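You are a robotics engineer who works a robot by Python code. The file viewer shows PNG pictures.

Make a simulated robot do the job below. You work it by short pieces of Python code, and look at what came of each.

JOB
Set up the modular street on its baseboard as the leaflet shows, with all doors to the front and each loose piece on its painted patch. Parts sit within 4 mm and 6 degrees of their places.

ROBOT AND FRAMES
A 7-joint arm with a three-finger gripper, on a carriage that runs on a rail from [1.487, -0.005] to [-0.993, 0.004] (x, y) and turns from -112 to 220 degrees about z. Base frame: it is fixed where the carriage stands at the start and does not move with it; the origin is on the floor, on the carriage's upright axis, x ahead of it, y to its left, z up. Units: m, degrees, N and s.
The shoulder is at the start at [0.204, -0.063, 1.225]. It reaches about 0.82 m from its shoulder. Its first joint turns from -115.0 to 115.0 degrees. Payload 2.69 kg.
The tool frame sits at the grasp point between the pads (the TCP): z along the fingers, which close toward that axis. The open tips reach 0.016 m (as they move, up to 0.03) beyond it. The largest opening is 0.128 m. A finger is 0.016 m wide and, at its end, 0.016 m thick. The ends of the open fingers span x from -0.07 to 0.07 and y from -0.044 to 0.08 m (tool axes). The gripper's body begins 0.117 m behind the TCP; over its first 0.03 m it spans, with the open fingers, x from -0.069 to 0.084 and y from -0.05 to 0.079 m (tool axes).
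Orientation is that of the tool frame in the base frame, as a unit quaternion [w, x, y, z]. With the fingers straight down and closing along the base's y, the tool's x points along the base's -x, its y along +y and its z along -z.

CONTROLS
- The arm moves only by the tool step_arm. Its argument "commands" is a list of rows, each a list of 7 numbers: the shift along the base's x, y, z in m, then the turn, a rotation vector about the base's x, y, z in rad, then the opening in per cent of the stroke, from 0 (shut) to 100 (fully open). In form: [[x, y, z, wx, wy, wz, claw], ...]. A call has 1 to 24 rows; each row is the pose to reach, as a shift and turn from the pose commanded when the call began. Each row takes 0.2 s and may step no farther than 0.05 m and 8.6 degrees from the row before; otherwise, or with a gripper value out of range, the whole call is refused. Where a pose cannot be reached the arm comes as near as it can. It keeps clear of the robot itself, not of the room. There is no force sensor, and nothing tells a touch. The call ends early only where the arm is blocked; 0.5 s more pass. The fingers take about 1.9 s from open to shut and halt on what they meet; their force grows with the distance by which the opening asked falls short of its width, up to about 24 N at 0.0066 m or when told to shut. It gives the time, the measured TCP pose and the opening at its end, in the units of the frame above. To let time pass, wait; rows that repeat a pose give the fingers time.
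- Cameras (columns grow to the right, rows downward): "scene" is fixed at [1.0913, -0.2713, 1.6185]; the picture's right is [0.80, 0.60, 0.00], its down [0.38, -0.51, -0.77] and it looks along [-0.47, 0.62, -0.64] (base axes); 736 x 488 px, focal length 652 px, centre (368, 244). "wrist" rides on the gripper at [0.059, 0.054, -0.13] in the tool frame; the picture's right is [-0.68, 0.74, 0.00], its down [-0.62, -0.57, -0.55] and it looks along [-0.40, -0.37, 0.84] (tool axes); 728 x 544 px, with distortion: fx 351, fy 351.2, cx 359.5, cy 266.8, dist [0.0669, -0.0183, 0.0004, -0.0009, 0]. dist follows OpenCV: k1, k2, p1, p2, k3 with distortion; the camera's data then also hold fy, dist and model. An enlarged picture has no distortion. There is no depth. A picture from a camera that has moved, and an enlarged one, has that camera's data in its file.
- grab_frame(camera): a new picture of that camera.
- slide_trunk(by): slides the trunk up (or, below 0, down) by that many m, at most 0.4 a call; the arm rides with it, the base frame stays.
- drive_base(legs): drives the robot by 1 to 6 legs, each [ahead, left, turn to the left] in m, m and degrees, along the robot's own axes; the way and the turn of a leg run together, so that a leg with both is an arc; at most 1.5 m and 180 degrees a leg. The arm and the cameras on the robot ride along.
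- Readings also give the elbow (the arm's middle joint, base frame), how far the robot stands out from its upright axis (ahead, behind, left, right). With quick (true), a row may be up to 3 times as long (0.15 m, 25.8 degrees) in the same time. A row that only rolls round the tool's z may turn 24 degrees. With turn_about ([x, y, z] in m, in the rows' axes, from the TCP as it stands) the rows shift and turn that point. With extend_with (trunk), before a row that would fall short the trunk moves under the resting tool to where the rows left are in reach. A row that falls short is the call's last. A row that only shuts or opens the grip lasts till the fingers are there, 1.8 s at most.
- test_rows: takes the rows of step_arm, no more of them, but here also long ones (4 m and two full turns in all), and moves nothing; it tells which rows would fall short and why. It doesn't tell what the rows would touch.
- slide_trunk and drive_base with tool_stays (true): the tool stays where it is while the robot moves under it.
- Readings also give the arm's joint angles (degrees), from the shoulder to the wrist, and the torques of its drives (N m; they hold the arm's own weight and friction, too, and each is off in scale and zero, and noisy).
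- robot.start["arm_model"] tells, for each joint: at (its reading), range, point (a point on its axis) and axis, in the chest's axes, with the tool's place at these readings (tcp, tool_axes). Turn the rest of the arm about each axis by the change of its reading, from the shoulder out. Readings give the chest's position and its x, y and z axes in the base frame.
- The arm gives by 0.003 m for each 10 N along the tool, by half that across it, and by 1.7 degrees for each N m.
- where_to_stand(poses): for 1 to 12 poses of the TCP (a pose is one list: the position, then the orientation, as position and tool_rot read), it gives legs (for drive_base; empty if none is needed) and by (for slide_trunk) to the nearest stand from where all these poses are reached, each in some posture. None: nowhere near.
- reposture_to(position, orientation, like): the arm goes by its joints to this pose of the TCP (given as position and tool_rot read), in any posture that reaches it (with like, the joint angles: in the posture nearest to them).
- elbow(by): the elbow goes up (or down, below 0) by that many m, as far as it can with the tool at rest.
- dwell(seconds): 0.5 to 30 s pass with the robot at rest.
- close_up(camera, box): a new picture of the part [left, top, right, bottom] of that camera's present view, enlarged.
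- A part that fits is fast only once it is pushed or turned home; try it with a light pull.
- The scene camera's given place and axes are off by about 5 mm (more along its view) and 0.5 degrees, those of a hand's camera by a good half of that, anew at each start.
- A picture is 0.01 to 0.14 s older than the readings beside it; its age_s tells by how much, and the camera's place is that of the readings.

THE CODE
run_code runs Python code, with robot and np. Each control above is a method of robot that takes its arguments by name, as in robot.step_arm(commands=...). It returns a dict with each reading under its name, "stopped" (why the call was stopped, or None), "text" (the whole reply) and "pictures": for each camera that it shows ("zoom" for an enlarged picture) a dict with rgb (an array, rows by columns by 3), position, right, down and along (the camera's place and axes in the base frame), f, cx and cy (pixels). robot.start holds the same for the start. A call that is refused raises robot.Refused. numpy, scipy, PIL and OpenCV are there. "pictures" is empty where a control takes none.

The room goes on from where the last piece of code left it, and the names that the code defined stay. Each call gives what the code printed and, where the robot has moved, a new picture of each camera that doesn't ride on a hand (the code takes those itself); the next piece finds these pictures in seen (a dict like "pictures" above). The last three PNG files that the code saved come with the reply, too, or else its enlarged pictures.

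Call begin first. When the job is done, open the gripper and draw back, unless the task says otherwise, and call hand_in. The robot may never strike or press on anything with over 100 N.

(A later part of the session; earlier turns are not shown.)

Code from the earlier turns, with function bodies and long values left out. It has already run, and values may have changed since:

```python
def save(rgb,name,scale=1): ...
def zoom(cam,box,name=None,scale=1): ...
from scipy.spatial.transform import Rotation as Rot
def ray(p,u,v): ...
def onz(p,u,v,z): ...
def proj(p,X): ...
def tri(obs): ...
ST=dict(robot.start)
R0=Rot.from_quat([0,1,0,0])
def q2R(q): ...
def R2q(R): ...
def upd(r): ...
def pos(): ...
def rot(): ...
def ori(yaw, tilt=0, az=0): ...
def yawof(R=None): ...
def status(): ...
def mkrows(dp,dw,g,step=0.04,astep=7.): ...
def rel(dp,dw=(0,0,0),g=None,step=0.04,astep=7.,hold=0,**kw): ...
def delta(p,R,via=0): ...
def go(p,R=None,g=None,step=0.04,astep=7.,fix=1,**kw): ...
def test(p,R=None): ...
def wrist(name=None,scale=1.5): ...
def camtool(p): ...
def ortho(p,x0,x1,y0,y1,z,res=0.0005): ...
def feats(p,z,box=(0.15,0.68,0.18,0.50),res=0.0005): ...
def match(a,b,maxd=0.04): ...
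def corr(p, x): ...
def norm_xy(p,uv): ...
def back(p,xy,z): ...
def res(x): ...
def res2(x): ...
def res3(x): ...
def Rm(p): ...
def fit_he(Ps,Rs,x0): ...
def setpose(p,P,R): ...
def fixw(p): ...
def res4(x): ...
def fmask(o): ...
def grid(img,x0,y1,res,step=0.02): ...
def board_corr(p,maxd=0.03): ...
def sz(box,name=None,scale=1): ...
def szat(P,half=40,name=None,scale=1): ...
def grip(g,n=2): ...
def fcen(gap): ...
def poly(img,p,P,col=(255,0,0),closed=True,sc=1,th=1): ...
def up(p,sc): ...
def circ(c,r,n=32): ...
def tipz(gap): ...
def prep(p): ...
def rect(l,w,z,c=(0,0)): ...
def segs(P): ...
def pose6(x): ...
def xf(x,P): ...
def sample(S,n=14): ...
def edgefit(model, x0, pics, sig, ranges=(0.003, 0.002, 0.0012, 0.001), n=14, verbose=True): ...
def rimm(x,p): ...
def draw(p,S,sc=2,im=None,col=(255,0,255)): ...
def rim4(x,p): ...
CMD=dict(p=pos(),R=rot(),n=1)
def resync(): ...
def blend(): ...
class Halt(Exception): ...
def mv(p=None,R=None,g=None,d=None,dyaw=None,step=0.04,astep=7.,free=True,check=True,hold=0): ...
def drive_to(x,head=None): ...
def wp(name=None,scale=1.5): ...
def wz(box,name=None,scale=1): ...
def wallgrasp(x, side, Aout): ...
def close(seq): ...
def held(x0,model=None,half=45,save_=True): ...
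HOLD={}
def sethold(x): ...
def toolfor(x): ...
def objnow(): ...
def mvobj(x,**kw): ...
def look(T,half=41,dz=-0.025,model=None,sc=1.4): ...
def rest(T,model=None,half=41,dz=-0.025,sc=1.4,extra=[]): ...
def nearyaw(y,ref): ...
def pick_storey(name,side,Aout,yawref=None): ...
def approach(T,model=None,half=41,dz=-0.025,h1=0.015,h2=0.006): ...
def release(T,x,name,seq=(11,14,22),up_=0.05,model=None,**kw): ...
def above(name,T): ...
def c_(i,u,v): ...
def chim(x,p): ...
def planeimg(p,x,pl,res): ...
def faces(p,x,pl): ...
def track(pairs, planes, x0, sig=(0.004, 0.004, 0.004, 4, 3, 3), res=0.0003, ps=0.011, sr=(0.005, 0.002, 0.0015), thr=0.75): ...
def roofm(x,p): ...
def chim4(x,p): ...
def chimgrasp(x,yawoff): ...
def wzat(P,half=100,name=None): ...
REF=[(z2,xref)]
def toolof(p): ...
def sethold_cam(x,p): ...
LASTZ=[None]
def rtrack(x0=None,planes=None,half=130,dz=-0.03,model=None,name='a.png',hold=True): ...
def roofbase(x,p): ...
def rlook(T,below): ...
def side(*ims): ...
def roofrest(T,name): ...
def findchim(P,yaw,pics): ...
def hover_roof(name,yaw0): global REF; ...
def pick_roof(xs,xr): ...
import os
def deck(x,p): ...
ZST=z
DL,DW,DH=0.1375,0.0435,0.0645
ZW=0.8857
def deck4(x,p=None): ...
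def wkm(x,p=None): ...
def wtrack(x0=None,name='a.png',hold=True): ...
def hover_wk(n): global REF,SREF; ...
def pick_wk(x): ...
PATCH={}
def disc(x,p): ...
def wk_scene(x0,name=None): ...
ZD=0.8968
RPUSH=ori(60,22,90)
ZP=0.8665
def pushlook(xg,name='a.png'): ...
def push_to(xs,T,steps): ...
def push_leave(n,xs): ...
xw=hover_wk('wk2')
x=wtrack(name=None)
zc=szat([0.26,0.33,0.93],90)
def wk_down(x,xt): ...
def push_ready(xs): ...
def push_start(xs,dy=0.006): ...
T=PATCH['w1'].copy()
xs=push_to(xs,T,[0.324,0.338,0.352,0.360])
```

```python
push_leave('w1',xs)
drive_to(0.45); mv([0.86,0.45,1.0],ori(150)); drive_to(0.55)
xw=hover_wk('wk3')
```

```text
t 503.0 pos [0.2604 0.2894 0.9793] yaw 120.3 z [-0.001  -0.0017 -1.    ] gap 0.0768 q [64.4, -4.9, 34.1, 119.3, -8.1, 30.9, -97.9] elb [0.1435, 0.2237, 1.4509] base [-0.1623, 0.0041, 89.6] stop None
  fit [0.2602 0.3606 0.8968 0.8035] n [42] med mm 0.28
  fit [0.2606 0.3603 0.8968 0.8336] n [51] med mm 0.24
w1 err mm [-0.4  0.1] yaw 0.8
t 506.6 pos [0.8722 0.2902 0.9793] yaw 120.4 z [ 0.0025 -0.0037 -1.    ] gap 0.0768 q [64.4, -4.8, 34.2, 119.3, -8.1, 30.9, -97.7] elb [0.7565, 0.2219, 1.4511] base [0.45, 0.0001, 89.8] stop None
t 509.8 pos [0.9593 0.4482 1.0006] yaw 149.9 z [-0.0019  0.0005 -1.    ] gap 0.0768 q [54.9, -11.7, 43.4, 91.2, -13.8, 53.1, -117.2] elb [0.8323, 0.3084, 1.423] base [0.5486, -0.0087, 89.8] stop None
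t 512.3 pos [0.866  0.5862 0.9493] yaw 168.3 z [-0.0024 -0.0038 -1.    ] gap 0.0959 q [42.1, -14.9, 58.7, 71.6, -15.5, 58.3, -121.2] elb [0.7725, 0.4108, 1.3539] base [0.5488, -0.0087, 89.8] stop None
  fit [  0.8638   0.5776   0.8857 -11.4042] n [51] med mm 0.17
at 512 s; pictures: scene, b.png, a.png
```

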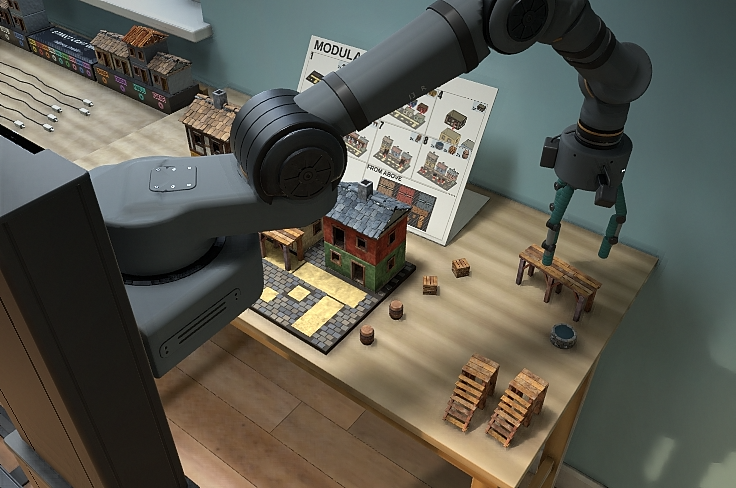

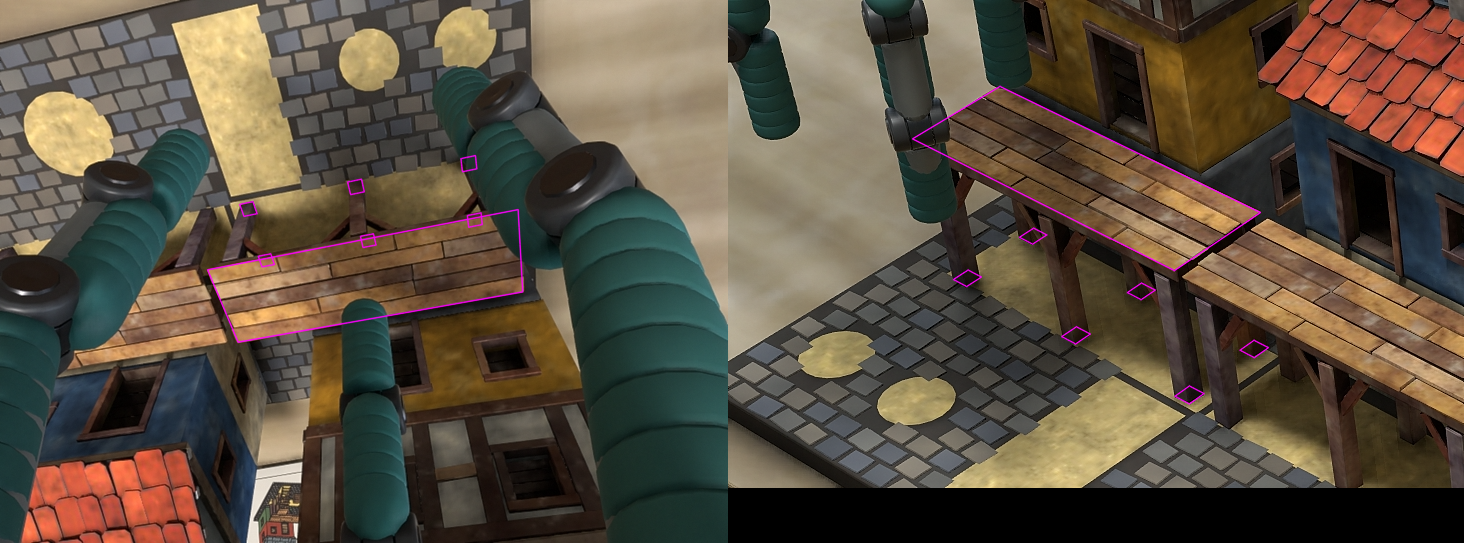

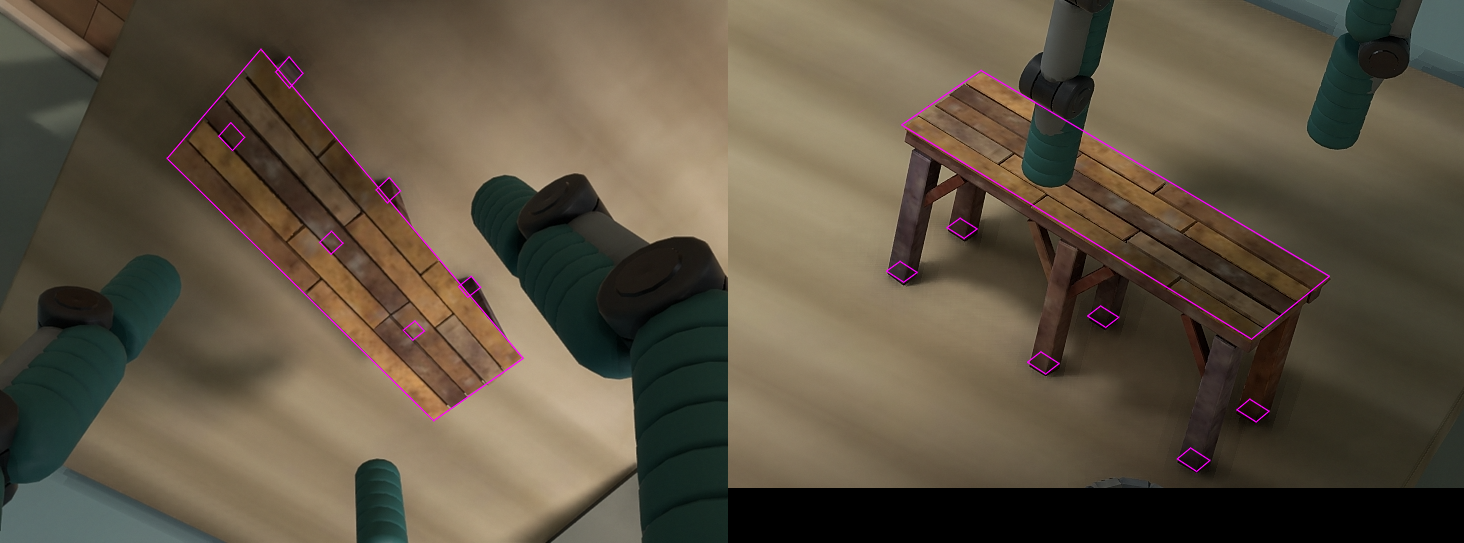

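```python
xh=pick_wk(xw)
mv(d=[0,0,0.07],step=0.015)
mvobj([0.90,0.305,0.978,0],step=0.02); status()
drive_to(0.20)
mvobj([0.5455,0.311,0.96,-0.22],step=0.02)
mvobj([0.5455,0.311,ZD+0.008,-0.22],step=0.012); status()
x=wtrack(name=None); zc=szat([0.545,0.33,0.89],70); save(draw(zc,wkm(x)),'a.png',0.7)
```

```text
t 514.9 pos [0.8657 0.587  0.8964] yaw 168.2 z [-0.0044 -0.0036 -1.    ] gap 0.0747 q [41.7, -14.5, 65.9, 69.9, -13.5, 51.7, -119.3] elb [0.78, 0.4197, 1.3203] base [0.5488, -0.0088, 89.8] stop None
gaps [0.0689, 0.065, 0.0632, 0.0628]
t 518.5 pos [0.866  0.5872 0.9157] yaw 168.5 z [ 0.0002  0.002  -1.    ] gap 0.0628 q [41.8, -14.8, 62.8, 71.4, -14.1, 53.3, -119.8] elb [0.7756, 0.4186, 1.3338] base [0.5488, -0.0087, 89.8] stop None
  track [  0.8641   0.5775   0.9045 -11.4207  -0.268    0.0927] n [111] med mm 0.05
  in tool [ 0.3  9.7 12. ] [   0.1   -0.7 -180. ]
t 523.1 pos [0.8988 0.3142 0.9896] yaw -179.7 z [-0.002  0.008 -1.   ] gap 0.0628 q [67.3, -20.7, 27.4, 130.8, -5.2, 25.0, -144.3] elb [0.8128, 0.2292, 1.4739] base [0.5488, -0.0087, 89.8] stop None
t 525.7 pos [0.547  0.3157 0.9904] yaw -179.7 z [ 0.002   0.012  -0.9999] gap 0.0628 q [67.3, -20.8, 27.2, 131.1, -5.0, 24.5, -144.1] elb [0.4621, 0.2286, 1.4707] base [0.2007, -0.0018, 89.9] stop None
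t 528.0 pos [0.5461 0.32   0.9176] yaw 179.8 z [-0.002   0.01   -0.9999] gap 0.0628 q [66.9, -21.2, 42.2, 130.3, 0.8, 8.3, -140.4] elb [0.4978, 0.2738, 1.4201] base [0.2004, -0.0018, 89.9] stop None
  track [ 0.5456  0.3107  0.9056 -0.3511  0.2626  0.0881] n [110] med mm 0.06
  in tool [ 0.3  9.7 11.8] [  -0.1   -0.4 -179.9]
at 528 s; pictures: scene, a.png
```

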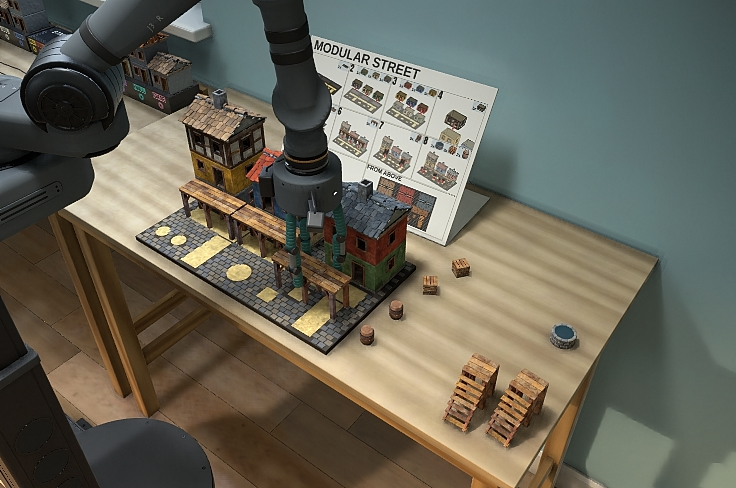

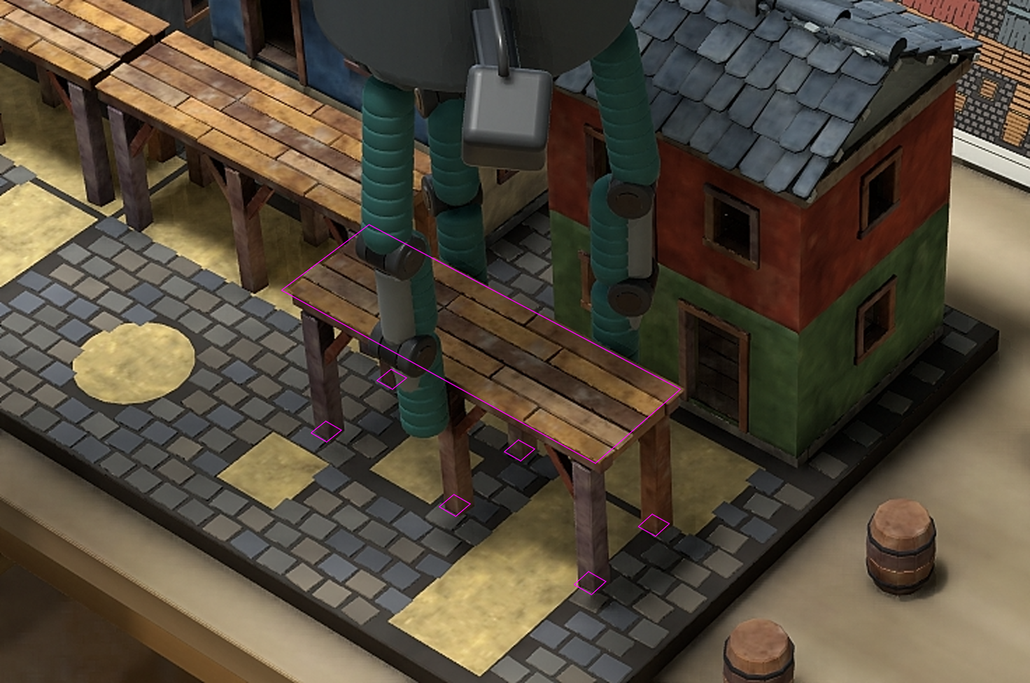

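```python
xs=wk_down(x,0.5455)
xs=push_ready(xs)
```

```text
t 529.5 pos [0.5454 0.3218 0.9089] yaw 179.8 z [-0.002   0.01   -0.9999] gap 0.0628 q [67.1, -21.4, 43.8, 130.0, 1.8, 6.9, -140.6] elb [0.5002, 0.2757, 1.4173] base [0.2004, -0.0018, 89.9] stop None
  track [ 0.546   0.3118  0.8972 -0.3679  0.3372 -0.0266] n [110] med mm 0.06
  in tool [ 0.3  9.6 11.9] [  -0.1   -0.3 -179.9]
gaps [0.0637, 0.0678, 0.0757]
  track [ 0.5458  0.3114  0.8965 -0.3934 -0.1716 -0.0917] n [127] med mm 0.05
  fit [ 0.5457  0.312   0.8968 -0.4264] n [48] med mm 0.28
t 536.3 pos [0.4655 0.2867 0.9755] yaw 179.7 z [ 0.002  0.002 -1.   ] gap 0.0036 q [69.8, -20.5, 28.3, 136.1, -4.2, 17.7, -143.7] elb [0.3895, 0.2242, 1.4686] base [0.116, 0.0014, 90.1] stop None
t 540.3 pos [0.5466 0.2856 0.9737] yaw 60.0 z [ 0.001  -0.0017 -1.    ] gap 0.0036 q [56.9, 7.8, 35.2, 118.7, -7.9, 30.3, -42.2] elb [0.4249, 0.2276, 1.4506] base [0.1158, 0.0014, 90.1] stop None
t 541.5 pos [0.5465 0.2501 0.9357] yaw 61.7 z [ 0.0008  0.3804 -0.9248] gap 0.0036 q [70.0, 13.8, 42.5, 130.9, 73.8, 25.9, -139.3] elb [0.4828, 0.1346, 1.4245] base [0.1158, 0.0014, 90.1] stop None
t 544.0 pos [0.5467 0.2593 0.8662] yaw 61.6 z [ 0.002   0.3748 -0.9271] gap 0.0036 q [64.2, 20.5, 57.2, 124.8, 93.8, 25.9, -161.8] elb [0.5196, 0.1515, 1.3644] base [0.1158, 0.0014, 90.1] stop None
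  fit [ 0.5456  0.3118  0.8968 -0.2303] n [36] med mm 0.21
at 544 s; pictures: scene, a.png
```

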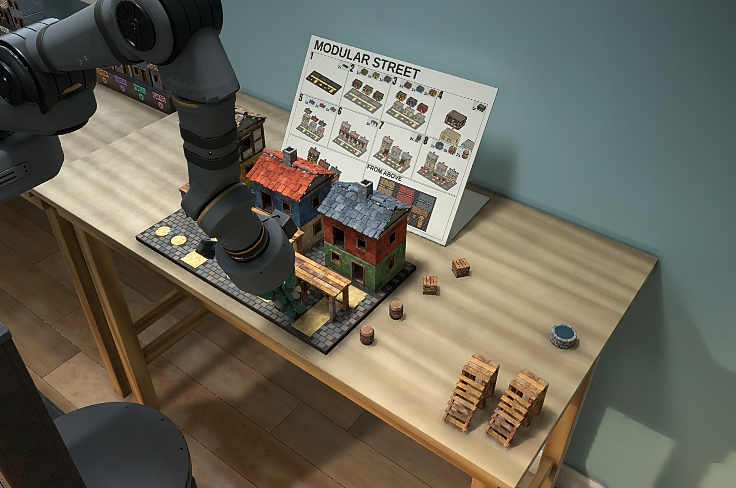

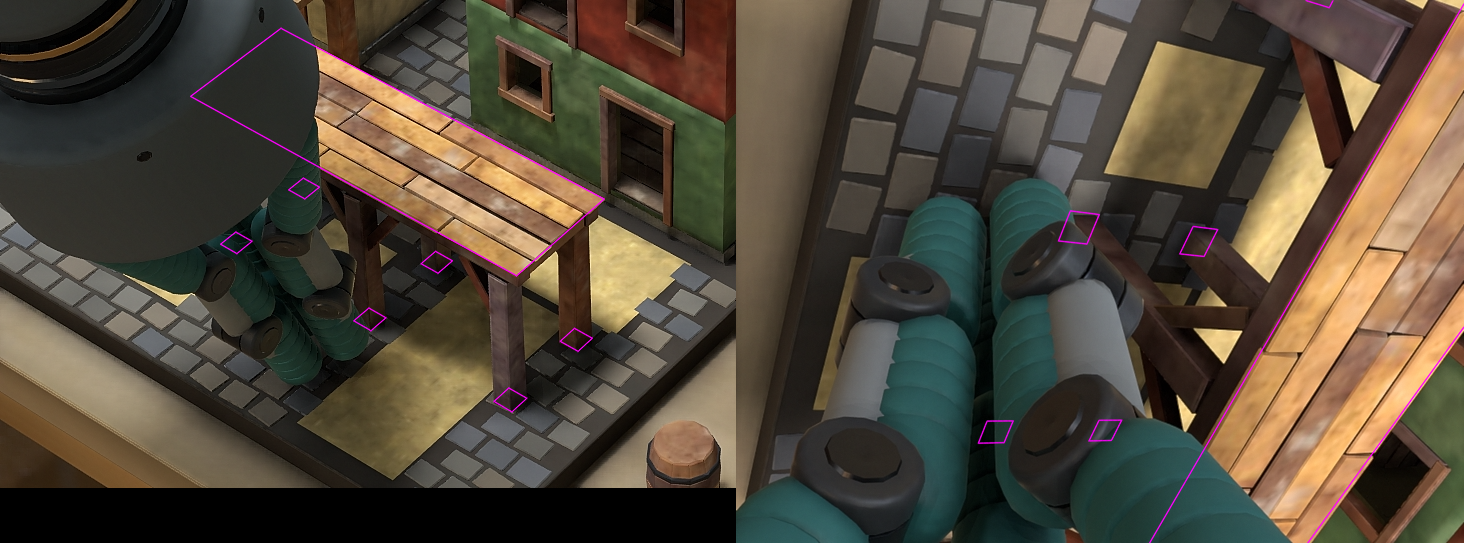

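```python
xs=push_start(xs)
T=PATCH['w3'].copy(); T[0]+=0.0003
xs=push_to(xs,T,[0.329,0.341,0.352,0.3592])
push_leave('w3',xs); os.remove('a.png')
```

```text
fit [ 0.5449  0.3183  0.8968 -0.5778] n [34] med mm 0.20
  fit [ 0.5458  0.329   0.8968 -0.5276] n [33] med mm 0.20
   tcp [0.5456 0.2872 0.8684] err mm [  0.6 -30.5] yaw -0.5
  fit [ 0.545   0.3409  0.8968 -0.9889] n [33] med mm 0.19
   tcp [0.5452 0.299  0.8675] err mm [ -0.1 -18.5] yaw -1.0
  fit [ 0.545   0.351   0.8968 -0.9845] n [32] med mm 0.22
   tcp [0.5455 0.3105 0.8675] err mm [-0.1 -8.4] yaw -1.0
  fit [ 0.5455  0.3604  0.8968 -1.1889] n [32] med mm 0.20
   tcp [0.545  0.3181 0.8677] err mm [0.3 1. ] yaw -1.2
t 558.3 pos [0.5456 0.2904 0.9787] yaw 120.7 z [-0.0002 -0.0045 -1.    ] gap 0.0768 q [66.1, -6.8, 34.6, 118.2, -8.6, 31.8, -97.6] elb [0.4272, 0.2219, 1.4492] base [0.1158, 0.0014, 90.1] stop None
  fit [ 0.5447  0.3604  0.8968 -0.9991] n [42] med mm 0.15
  fit [ 0.5446  0.3606  0.8968 -1.6016] n [48] med mm 0.32
w3 err mm [-0.2  1.1] yaw -1.3
at 558 s; pictures: scene, b.png
```

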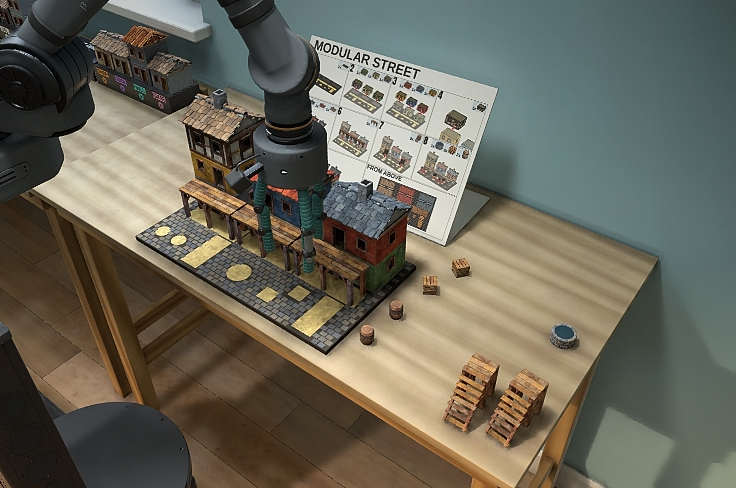

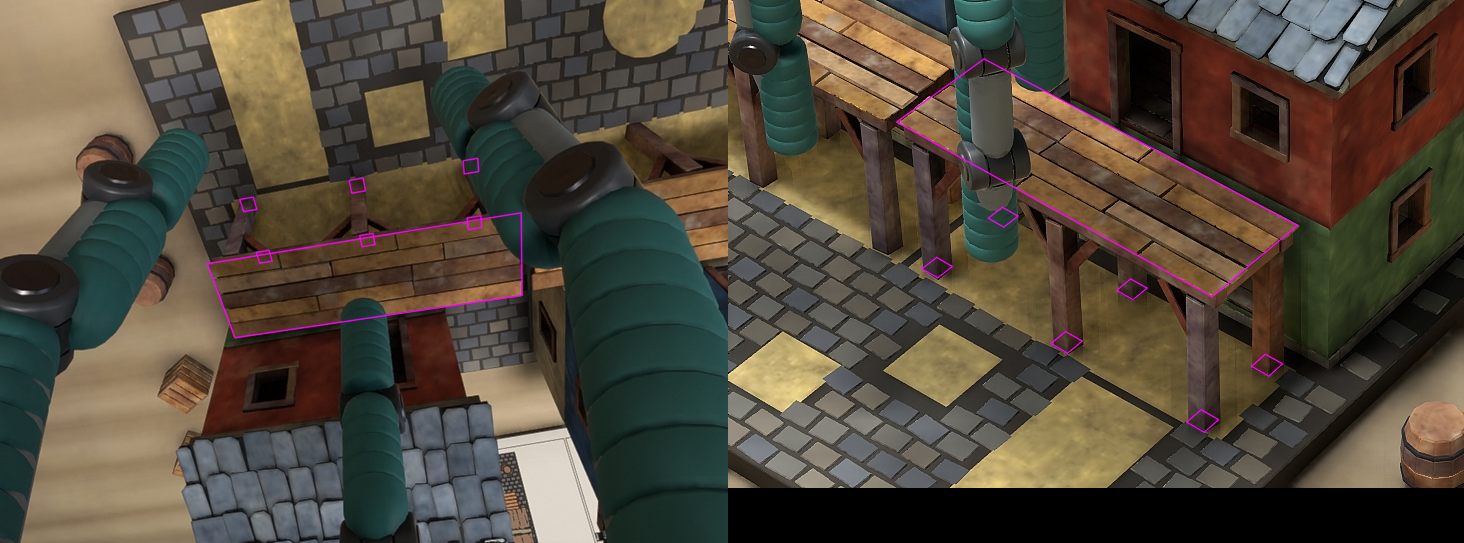

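```python
drive_to(0.45)
SV=[]
for P,y in [([0.89,0.27,0.98],130),([0.87,0.30,0.97],60),([0.90,0.31,0.97],-40),([0.90,0.31,0.97],30)]:
    if y==30: mv(R=ori(30)); mv(R=ori(110)); y=185
    mv(P,ori(y),g=100); status(); SV.append(wzat([0.895,0.295,0.86],150))
save(np.vstack([side(SV[0]['rgb'],SV[1]['rgb']),side(SV[2]['rgb'],SV[3]['rgb'])]),'a.png')
O=[grid(ortho(p,0.82,0.98,0.22,0.37,ZW,0.0004),0.82,0.37,0.0004,0.02) for p in SV]
save(np.hstack(O),'b.png')
```

```text
t 561.1 pos [0.8768 0.29   0.9807] yaw 120.4 z [ 0.0007 -0.0027 -1.    ] gap 0.0768 q [66.1, -6.8, 34.5, 118.2, -8.5, 31.8, -97.5] elb [0.7602, 0.2205, 1.4507] base [0.453, -0.0004, 90.2] stop None
t 562.3 pos [0.8928 0.2708 0.9793] yaw 129.9 z [ 0.001  -0.0027 -1.    ] gap 0.1281 q [69.7, -7.9, 35.0, 117.2, -8.5, 32.3, -109.7] elb [0.7683, 0.2063, 1.4505] base [0.4531, -0.0004, 90.2] stop None
t 564.6 pos [0.8708 0.2995 0.9696] yaw 59.6 z [-0.0055  0.0015 -1.    ] gap 0.1281 q [56.2, 6.1, 36.2, 118.8, -6.8, 29.3, -39.9] elb [0.7578, 0.2385, 1.4469] base [0.4531, -0.0004, 90.2] stop None
t 568.0 pos [0.9004 0.3096 0.9707] yaw -39.9 z [-0.0044 -0.0005 -1.    ] gap 0.1281 q [42.7, 25.7, 41.0, 106.6, -9.5, 37.9, 51.4] elb [0.7581, 0.2531, 1.4279] base [0.4531, -0.0004, 90.2] stop None
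t 575.8 pos [0.8998 0.3097 0.9698] yaw -174.6 z [ 0.0001 -0.002  -1.    ] gap 0.1281 q [71.1, -14.7, 39.9, 109.4, -9.1, 35.6, -160.8] elb [0.7761, 0.2269, 1.4327] base [0.4531, -0.0004, 90.2] stop None
at 576 s; pictures: scene, a.png, b.png
```

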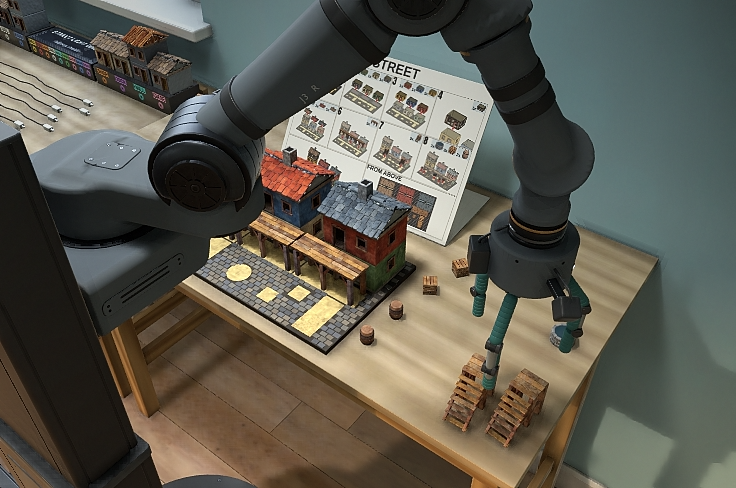

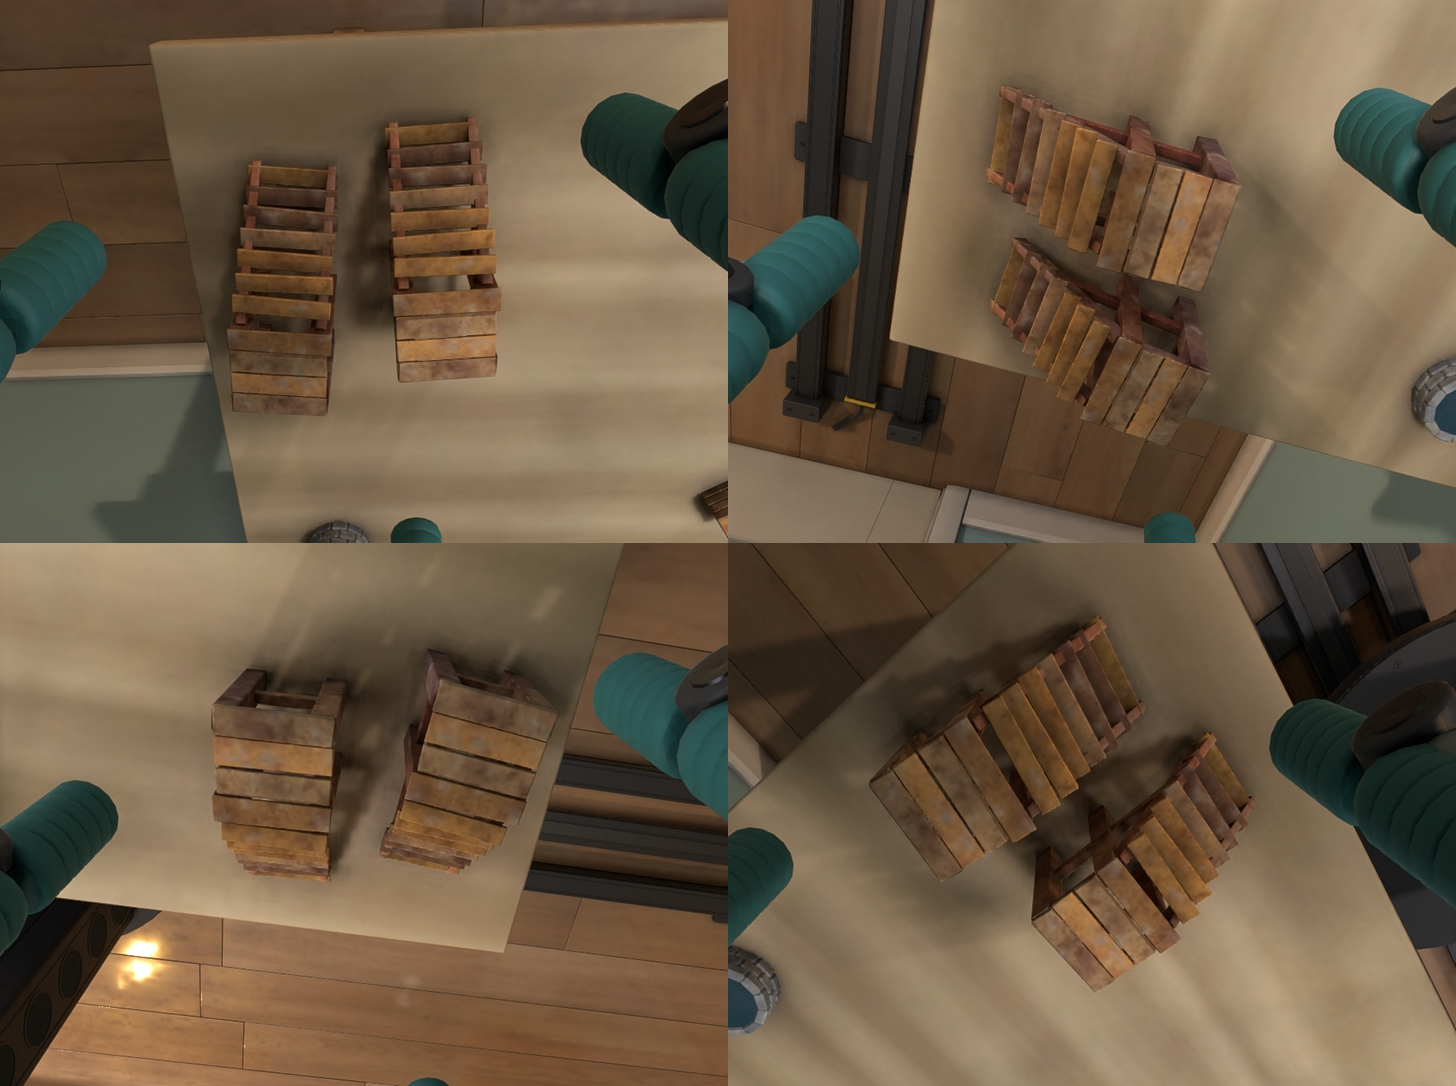

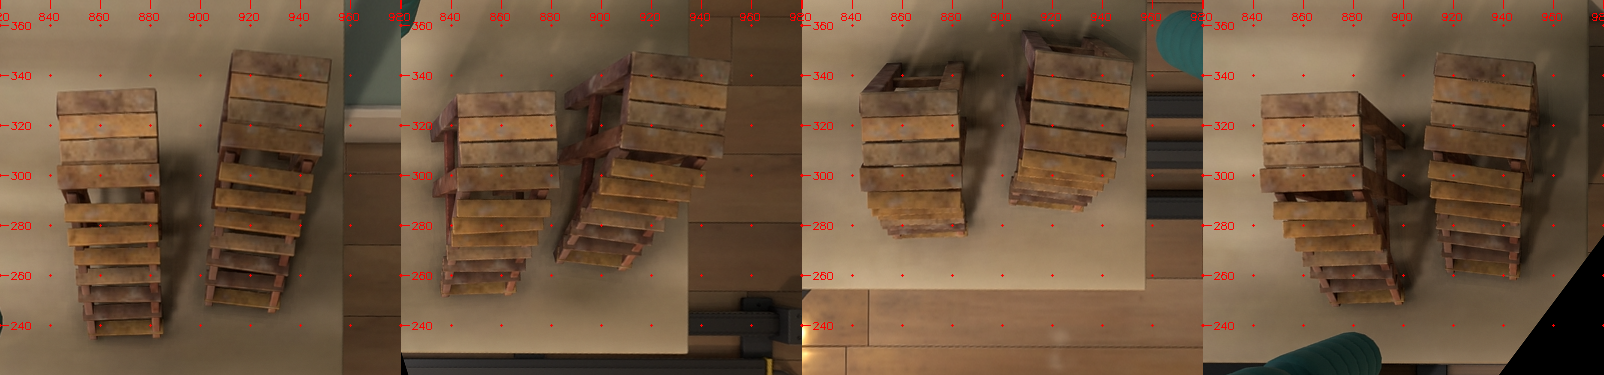

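```python
STP={}
for n,x0 in [('st1',[0.8635,0.3137,ZW,1.5]),('st2',[0.931,0.328,ZW,-6])]:
    STP[n]=edgefit(deck,x0+[0.040,0.040],SV+[ZST],[0.003,0.003,0.002,2,0.002,0.002],ranges=(0.002,0.0012,0.001))
def loc(x,P): t,R=pose6(x[:4]); return (R.inv().apply(P-t)*1000).round(1)
for a,b,c in [((393,119),(1207,735),(991,181)),((472,118),(1251,799),(1003,89))]:
    P,e=tri([(SV[0],*a),(SV[3],b[0]-728,b[1]-543),(SV[1],c[0]-728,c[1])]); print(loc(STP['st1'],P),np.round(e,4))
for uv in [(249,515),(262,519),(386,590),(400,597),(528,444),(497,428),(591,349),(562,337)]:
    print(uv,loc(STP['st1'],onz(ZST,uv[0]/1.6,uv[1]/1.6,0.821)))
def land4(x,p=None): return segs(xf(x,rect(0.040,0.040,0)))
def stm(x,p=None):
    S=land4(x)+segs(xf(x,rect(0.0407,0.0889,-DH,(0,-0.0245))))
    for i in(-1,1):
        for j in(-1,1): S+=segs(xf(x,rect(0.0085,0.0085,-DH,(i*0.0157,j*0.0157))))
    return S
save(draw(ZST,stm(STP['st1'][:4])+stm(STP['st2'][:4])),'a.png',0.8)
```

```text
fit [0.8628 0.3138 0.8853 1.8035 0.0394 0.0393] n [46, 56, 55, 56, 55] med mm 0.24
  fit [ 0.9308  0.3283  0.8854 -5.5703  0.0391  0.0395] n [49, 54, 52, 53, 53] med mm 0.23
[ 17.5 -68.  -58.7] [0.0023 0.0003 0.002 ]
[-16.4 -68.2 -60.2] [0.0008 0.001  0.0002]
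(249, 515) [-18.1 -66.6 -64.3]
(262, 519) [-15.5 -65.9 -64.3]
(386, 590) [ 13.5 -66.2 -64.3]
(400, 597) [ 16.6 -66.  -64.3]
(528, 444) [ 20.6 -17.8 -64.3]
(497, 428) [ 13.4 -18.  -64.3]
(591, 349) [ 20.3  11.6 -64.3]
(562, 337) [ 13.9  10.9 -64.3]
at 576 s; pictures: a.png
```

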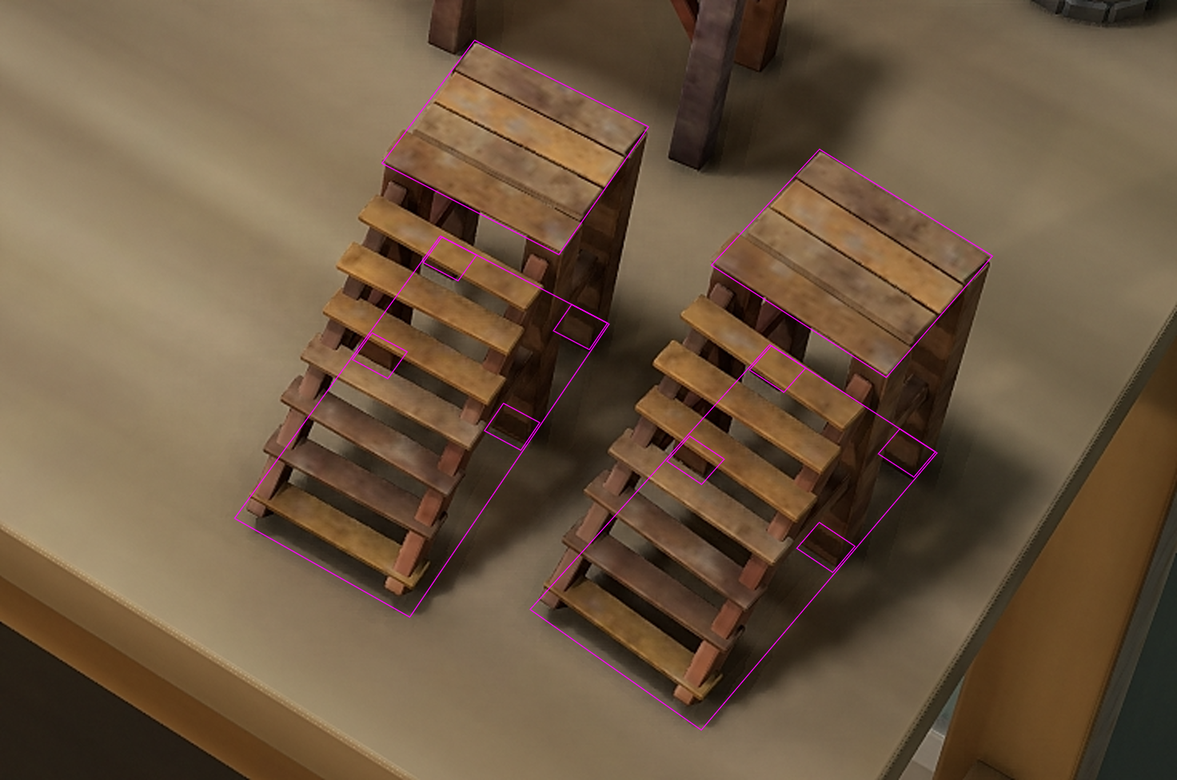

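```python
ZL=0.8854
def land4(x,p=None): return segs(xf(x,rect(0.0394,0.0394,0)))
LANDP=[((-0.0195,-0.0195,0),(1,0,0),(0,1,0),0.039,0.039)]
for k in range(1,8):
    LANDP.append(((-0.019,-0.0195-k*0.0066-0.004,-k*0.008),(1,0,0),(0,1,0),0.038,0.012))
def strack(x0=None,name='a.png',hold=True):
    x0=objnow() if x0 is None else x0
    z=wzat(xf(x0,np.array([0,-0.02,-0.02])),130); LASTZ[0]=z
    x=track([(r,xr,z) for r,xr in REF],LANDP[:1],x0,ps=0.009,sig=(0.004,0.004,0.004,4,2,2))
    if hold: sethold_cam(x,z); print('  in tool',(HOLD['t']*1000).round(1),np.degrees((HOLD['R']*R0).as_rotvec()).round(1))
    if name:
        zc=szat(xf(x0,np.array([0,-0.02,-0.03])),48); save(side(draw(z,stm(x),1),draw(zc,stm(x),1)),name)
    return x
def hover_st(n):
    global REF
    x=np.r_[STP[n][:2],ZL,STP[n][3]]; xy=xf(x,np.array([0,-0.0312,0]))
    mv([xy[0],xy[1],max(0.97,CMD['p'][2])],ori(x[3]+180),g=70)
    mv([xy[0],xy[1],0.935]); status()
    z=wzat(xf(x,np.array([0,-0.02,-0.02])),130)
    xr=edgefit(land4,x,[z],[0.002,0.002,0.00001,0.5],ranges=(0.0015,0.0012,0.001)); REF=[(z,xr)]
    xg=0.5*(x+xr); xy=xf(xg,np.array([0,-0.0312,0]))
    mv([xy[0],xy[1],0.92],ori(xg[3]+180),g=45); grip(45)
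    z2=wzat(xf(x,np.array([0,-0.02,-0.02])),130); zc=szat(xf(x,np.array([0,-0.02,-0.01])),48)
    ims=[]
    for p in(z2,zc):
        im=draw(p,stm(xg),1)
        for c in fcen(ST['finger_gap']):
            P=CMD['p']+CMD['R'].apply([c[0],c[1],0]); poly(im,p,circ([P[0],P[1],ZL],0.008),(255,255,0))
        ims.append(im)
    save(side(*ims),'a.png'); return xg
drive_to(0.50)
xg=hover_st('st1')
```

```text
t 577.1 pos [0.9459 0.3094 0.9682] yaw -174.7 z [-0.0019 -0.0021 -1.    ] gap 0.1281 q [71.1, -14.7, 39.9, 109.4, -9.1, 35.6, -160.7] elb [0.8215, 0.2262, 1.4332] base [0.4973, -0.0019, 90.0] stop None
t 578.8 pos [0.8641 0.2825 0.9348] yaw -178.2 z [ 0.004   0.0021 -1.    ] gap 0.0898 q [69.8, -17.6, 37.8, 132.9, -2.7, 10.4, -146.5] elb [0.805, 0.2381, 1.4417] base [0.4976, -0.0019, 90.0] stop None
  fit [0.8622 0.3138 0.8854 2.2369] n [52] med mm 0.08
at 580 s; pictures: scene, a.png
```

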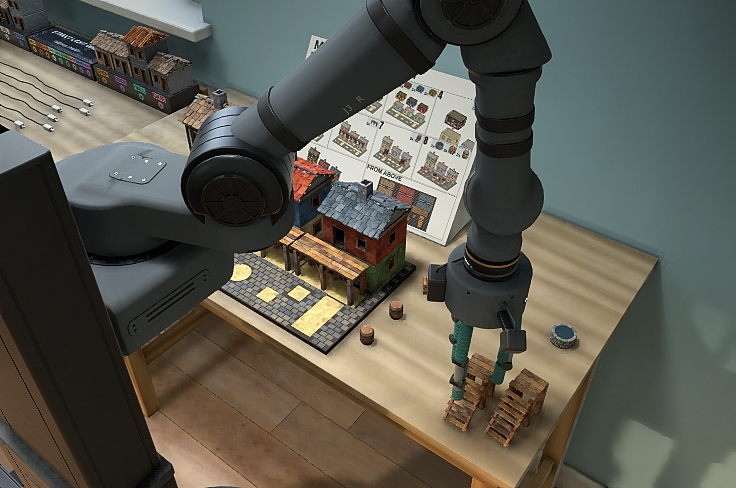

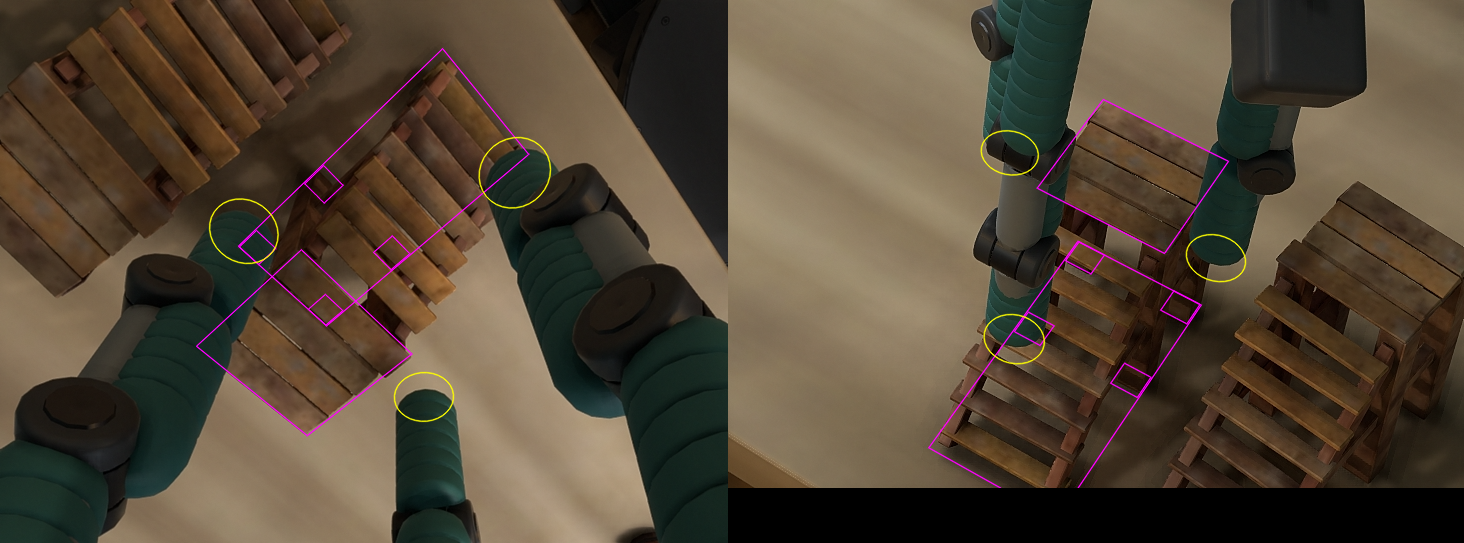

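```python
def pick_st(xg):
    mv([CMD['p'][0],CMD['p'][1],0.8954],step=0.006); status()
    close([41,38,35,31])
    mv(d=[0,0,0.008],step=0.003); status()
    return strack([xg[0],xg[1],ZL+0.008,xg[3],0,0])
xh=pick_st(xg)
```

```text
t 581.5 pos [0.8636 0.2819 0.897 ] yaw -178.3 z [-0.004  -0.0021 -1.    ] gap 0.0579 q [69.7, -17.4, 46.4, 130.8, -1.0, 3.5, -144.8] elb [0.8288, 0.2537, 1.4047] base [0.4976, -0.0019, 90.0] stop None
gaps [0.0526, 0.0496, 0.0489, 0.0484]
t 594.2 pos [0.8638 0.2816 0.9038] yaw -178.2 z [-0.002 -0.002 -1.   ] gap 0.0484 q [69.6, -17.4, 44.7, 131.2, -1.5, 4.9, -145.0] elb [0.8258, 0.2533, 1.4123] base [0.4976, -0.0019, 90.0] stop None
  track [ 0.8623  0.3135  0.892   2.4118 -0.0822 -0.3813] n [22] med mm 0.08
  in tool [ -0.4 -32.1  12.1] [  0.9  -0.1 179.4]
at 597 s; pictures: scene, a.png
```

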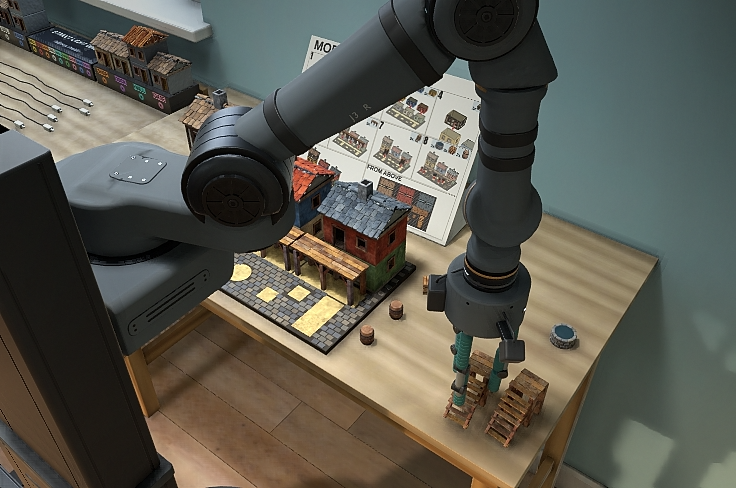

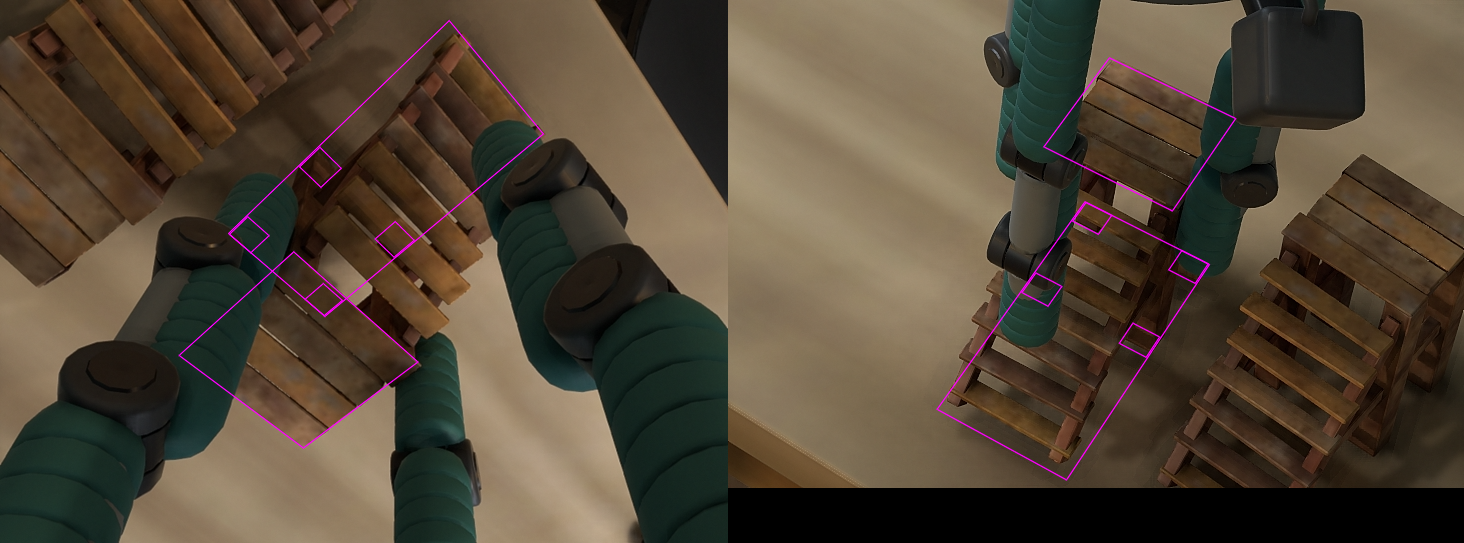

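```python
for i in range(2):
    upd(robot.dwell(seconds=2)); x=strack(name=None); print(ST['t'],ST['finger_gap'])
mv(d=[0,0,0.03],step=0.006); x=strack(); status()
```

```text
track [ 0.8621  0.3138  0.8914  1.9763  0.0921 -0.8136] n [22] med mm 0.07
  in tool [ -0.6 -32.3  12.5] [  1.6  -0.3 179.9]
601.0 0.0484
  track [ 0.862   0.314   0.891   2.1821  0.5262 -0.5819] n [22] med mm 0.07
  in tool [ -0.8 -32.5  12.9] [  1.3  -1.  179.7]
605.3 0.0484
  track [ 0.8618  0.3149  0.9206  1.8071  0.6102 -0.9427] n [20] med mm 0.06
  in tool [ -1.  -32.7  13.3] [  1.9  -1.1 180. ]
t 609.3 pos [0.864  0.2831 0.9335] yaw -178.3 z [-0.004  -0.0021 -1.    ] gap 0.0484 q [69.6, -17.4, 38.3, 132.3, -2.9, 11.1, -146.7] elb [0.8032, 0.2359, 1.4405] base [0.4976, -0.0019, 90.0] stop None
at 612 s; pictures: scene, a.png
```

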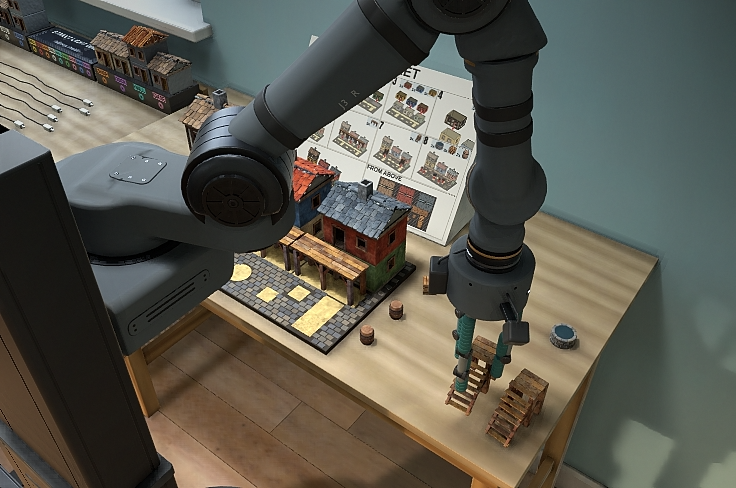

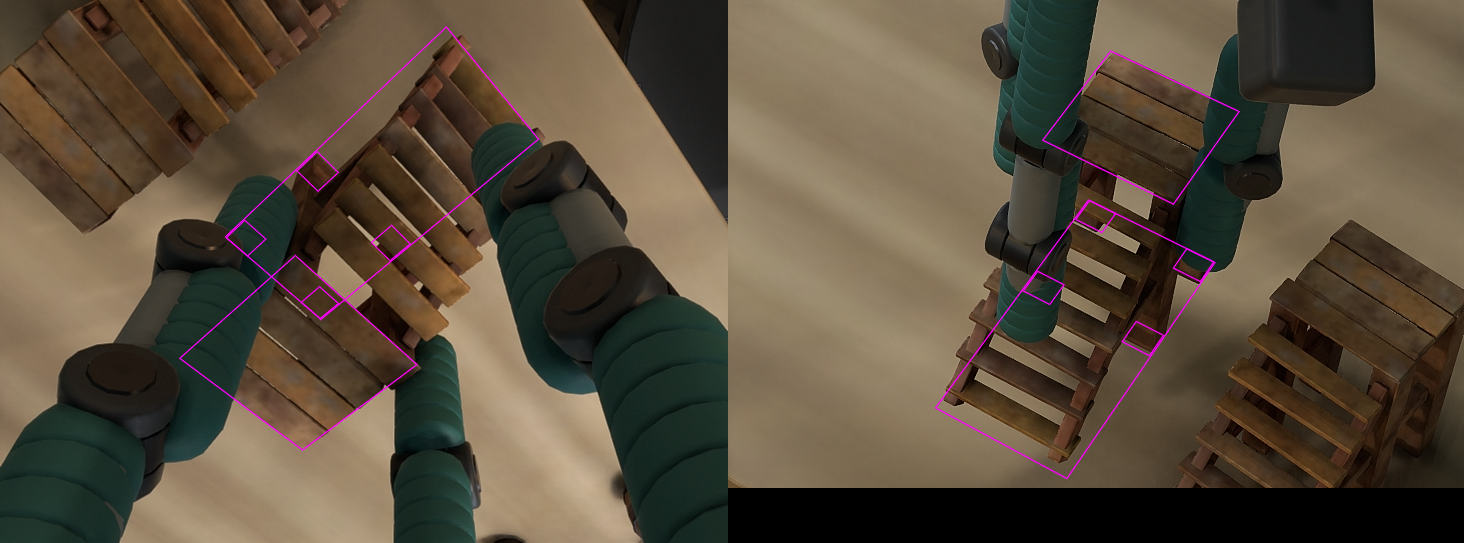

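```python
HOLD['t']=np.array([-0.0002,-0.0318,0.0115]); HOLD['R']=Rot.from_euler('z',180,degrees=True)*R0.inv()
H0=dict(HOLD)
def strack(x0=None,name='a.png',hold=True):
    x0=objnow() if x0 is None else x0
    z=wzat(xf(x0,np.array([0,-0.02,-0.02])),130); LASTZ[0]=z
    x=track([(r,xr,z) for r,xr in REF],LANDP,x0,ps=0.008,sig=(0.002,0.002,0.0005,2,0.5,0.5),sr=(0.003,0.0015,0.001))
    if hold: sethold_cam(x,z); print('  in tool',(HOLD['t']*1000).round(1),np.degrees((HOLD['R']*R0).as_rotvec()).round(1))
    if name:
        zc=szat(xf(x0,np.array([0,-0.02,-0.03])),48); save(side(draw(z,stm(x),1),draw(zc,stm(x),1)),name)
    return x
x=strack(name=None)
mv(d=[0,0,0.05],step=0.012)
mvobj([0.86,0.295,0.975,0],step=0.015); status()
drive_to(-0.055)
ZS_=ZL+0.011
TS1=np.array([0.3077,0.3153,ZS_,-0.22])
mvobj([TS1[0],0.305,0.96,TS1[3]],step=0.02)
mvobj([TS1[0],0.305,ZS_+0.006,TS1[3]],step=0.012); status()
x=strack()
```

```text
track [ 0.8626  0.314   0.9222  2.1891 -0.1864  0.0743] n [69] med mm 0.13
  in tool [ -0.1 -31.8  11.7] [  0.2   0.1 179.6]
t 619.8 pos [0.8601 0.2633 0.9876] yaw 179.8 z [-0.002 -0.002 -1.   ] gap 0.0484 q [71.1, -17.0, 26.0, 135.5, -5.4, 21.5, -149.3] elb [0.7774, 0.1999, 1.4764] base [0.4976, -0.0019, 90.0] stop None
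t 638.0 pos [0.3075 0.2674 0.9883] yaw -180.0 z [-0.002  0.    -1.   ] gap 0.0484 q [71.3, -17.1, 26.1, 135.5, -5.0, 21.4, -149.7] elb [0.2205, 0.2063, 1.4775] base [-0.0486, 0.0009, 90.3] stop None
t 641.6 pos [0.3073 0.2732 0.9122] yaw 179.4 z [-0.002  0.    -1.   ] gap 0.0484 q [70.6, -17.2, 42.2, 134.6, 0.6, 3.8, -145.1] elb [0.2716, 0.2463, 1.4227] base [-0.0484, 0.001, 90.3] stop None
  track [ 0.3071  0.3047  0.9018  0.0228  0.0199 -0.0879] n [94] med mm 0.16
  in tool [ -0.2 -31.8  11.4] [  0.4  -0.  179.4]
at 645 s; pictures: scene, a.png
```

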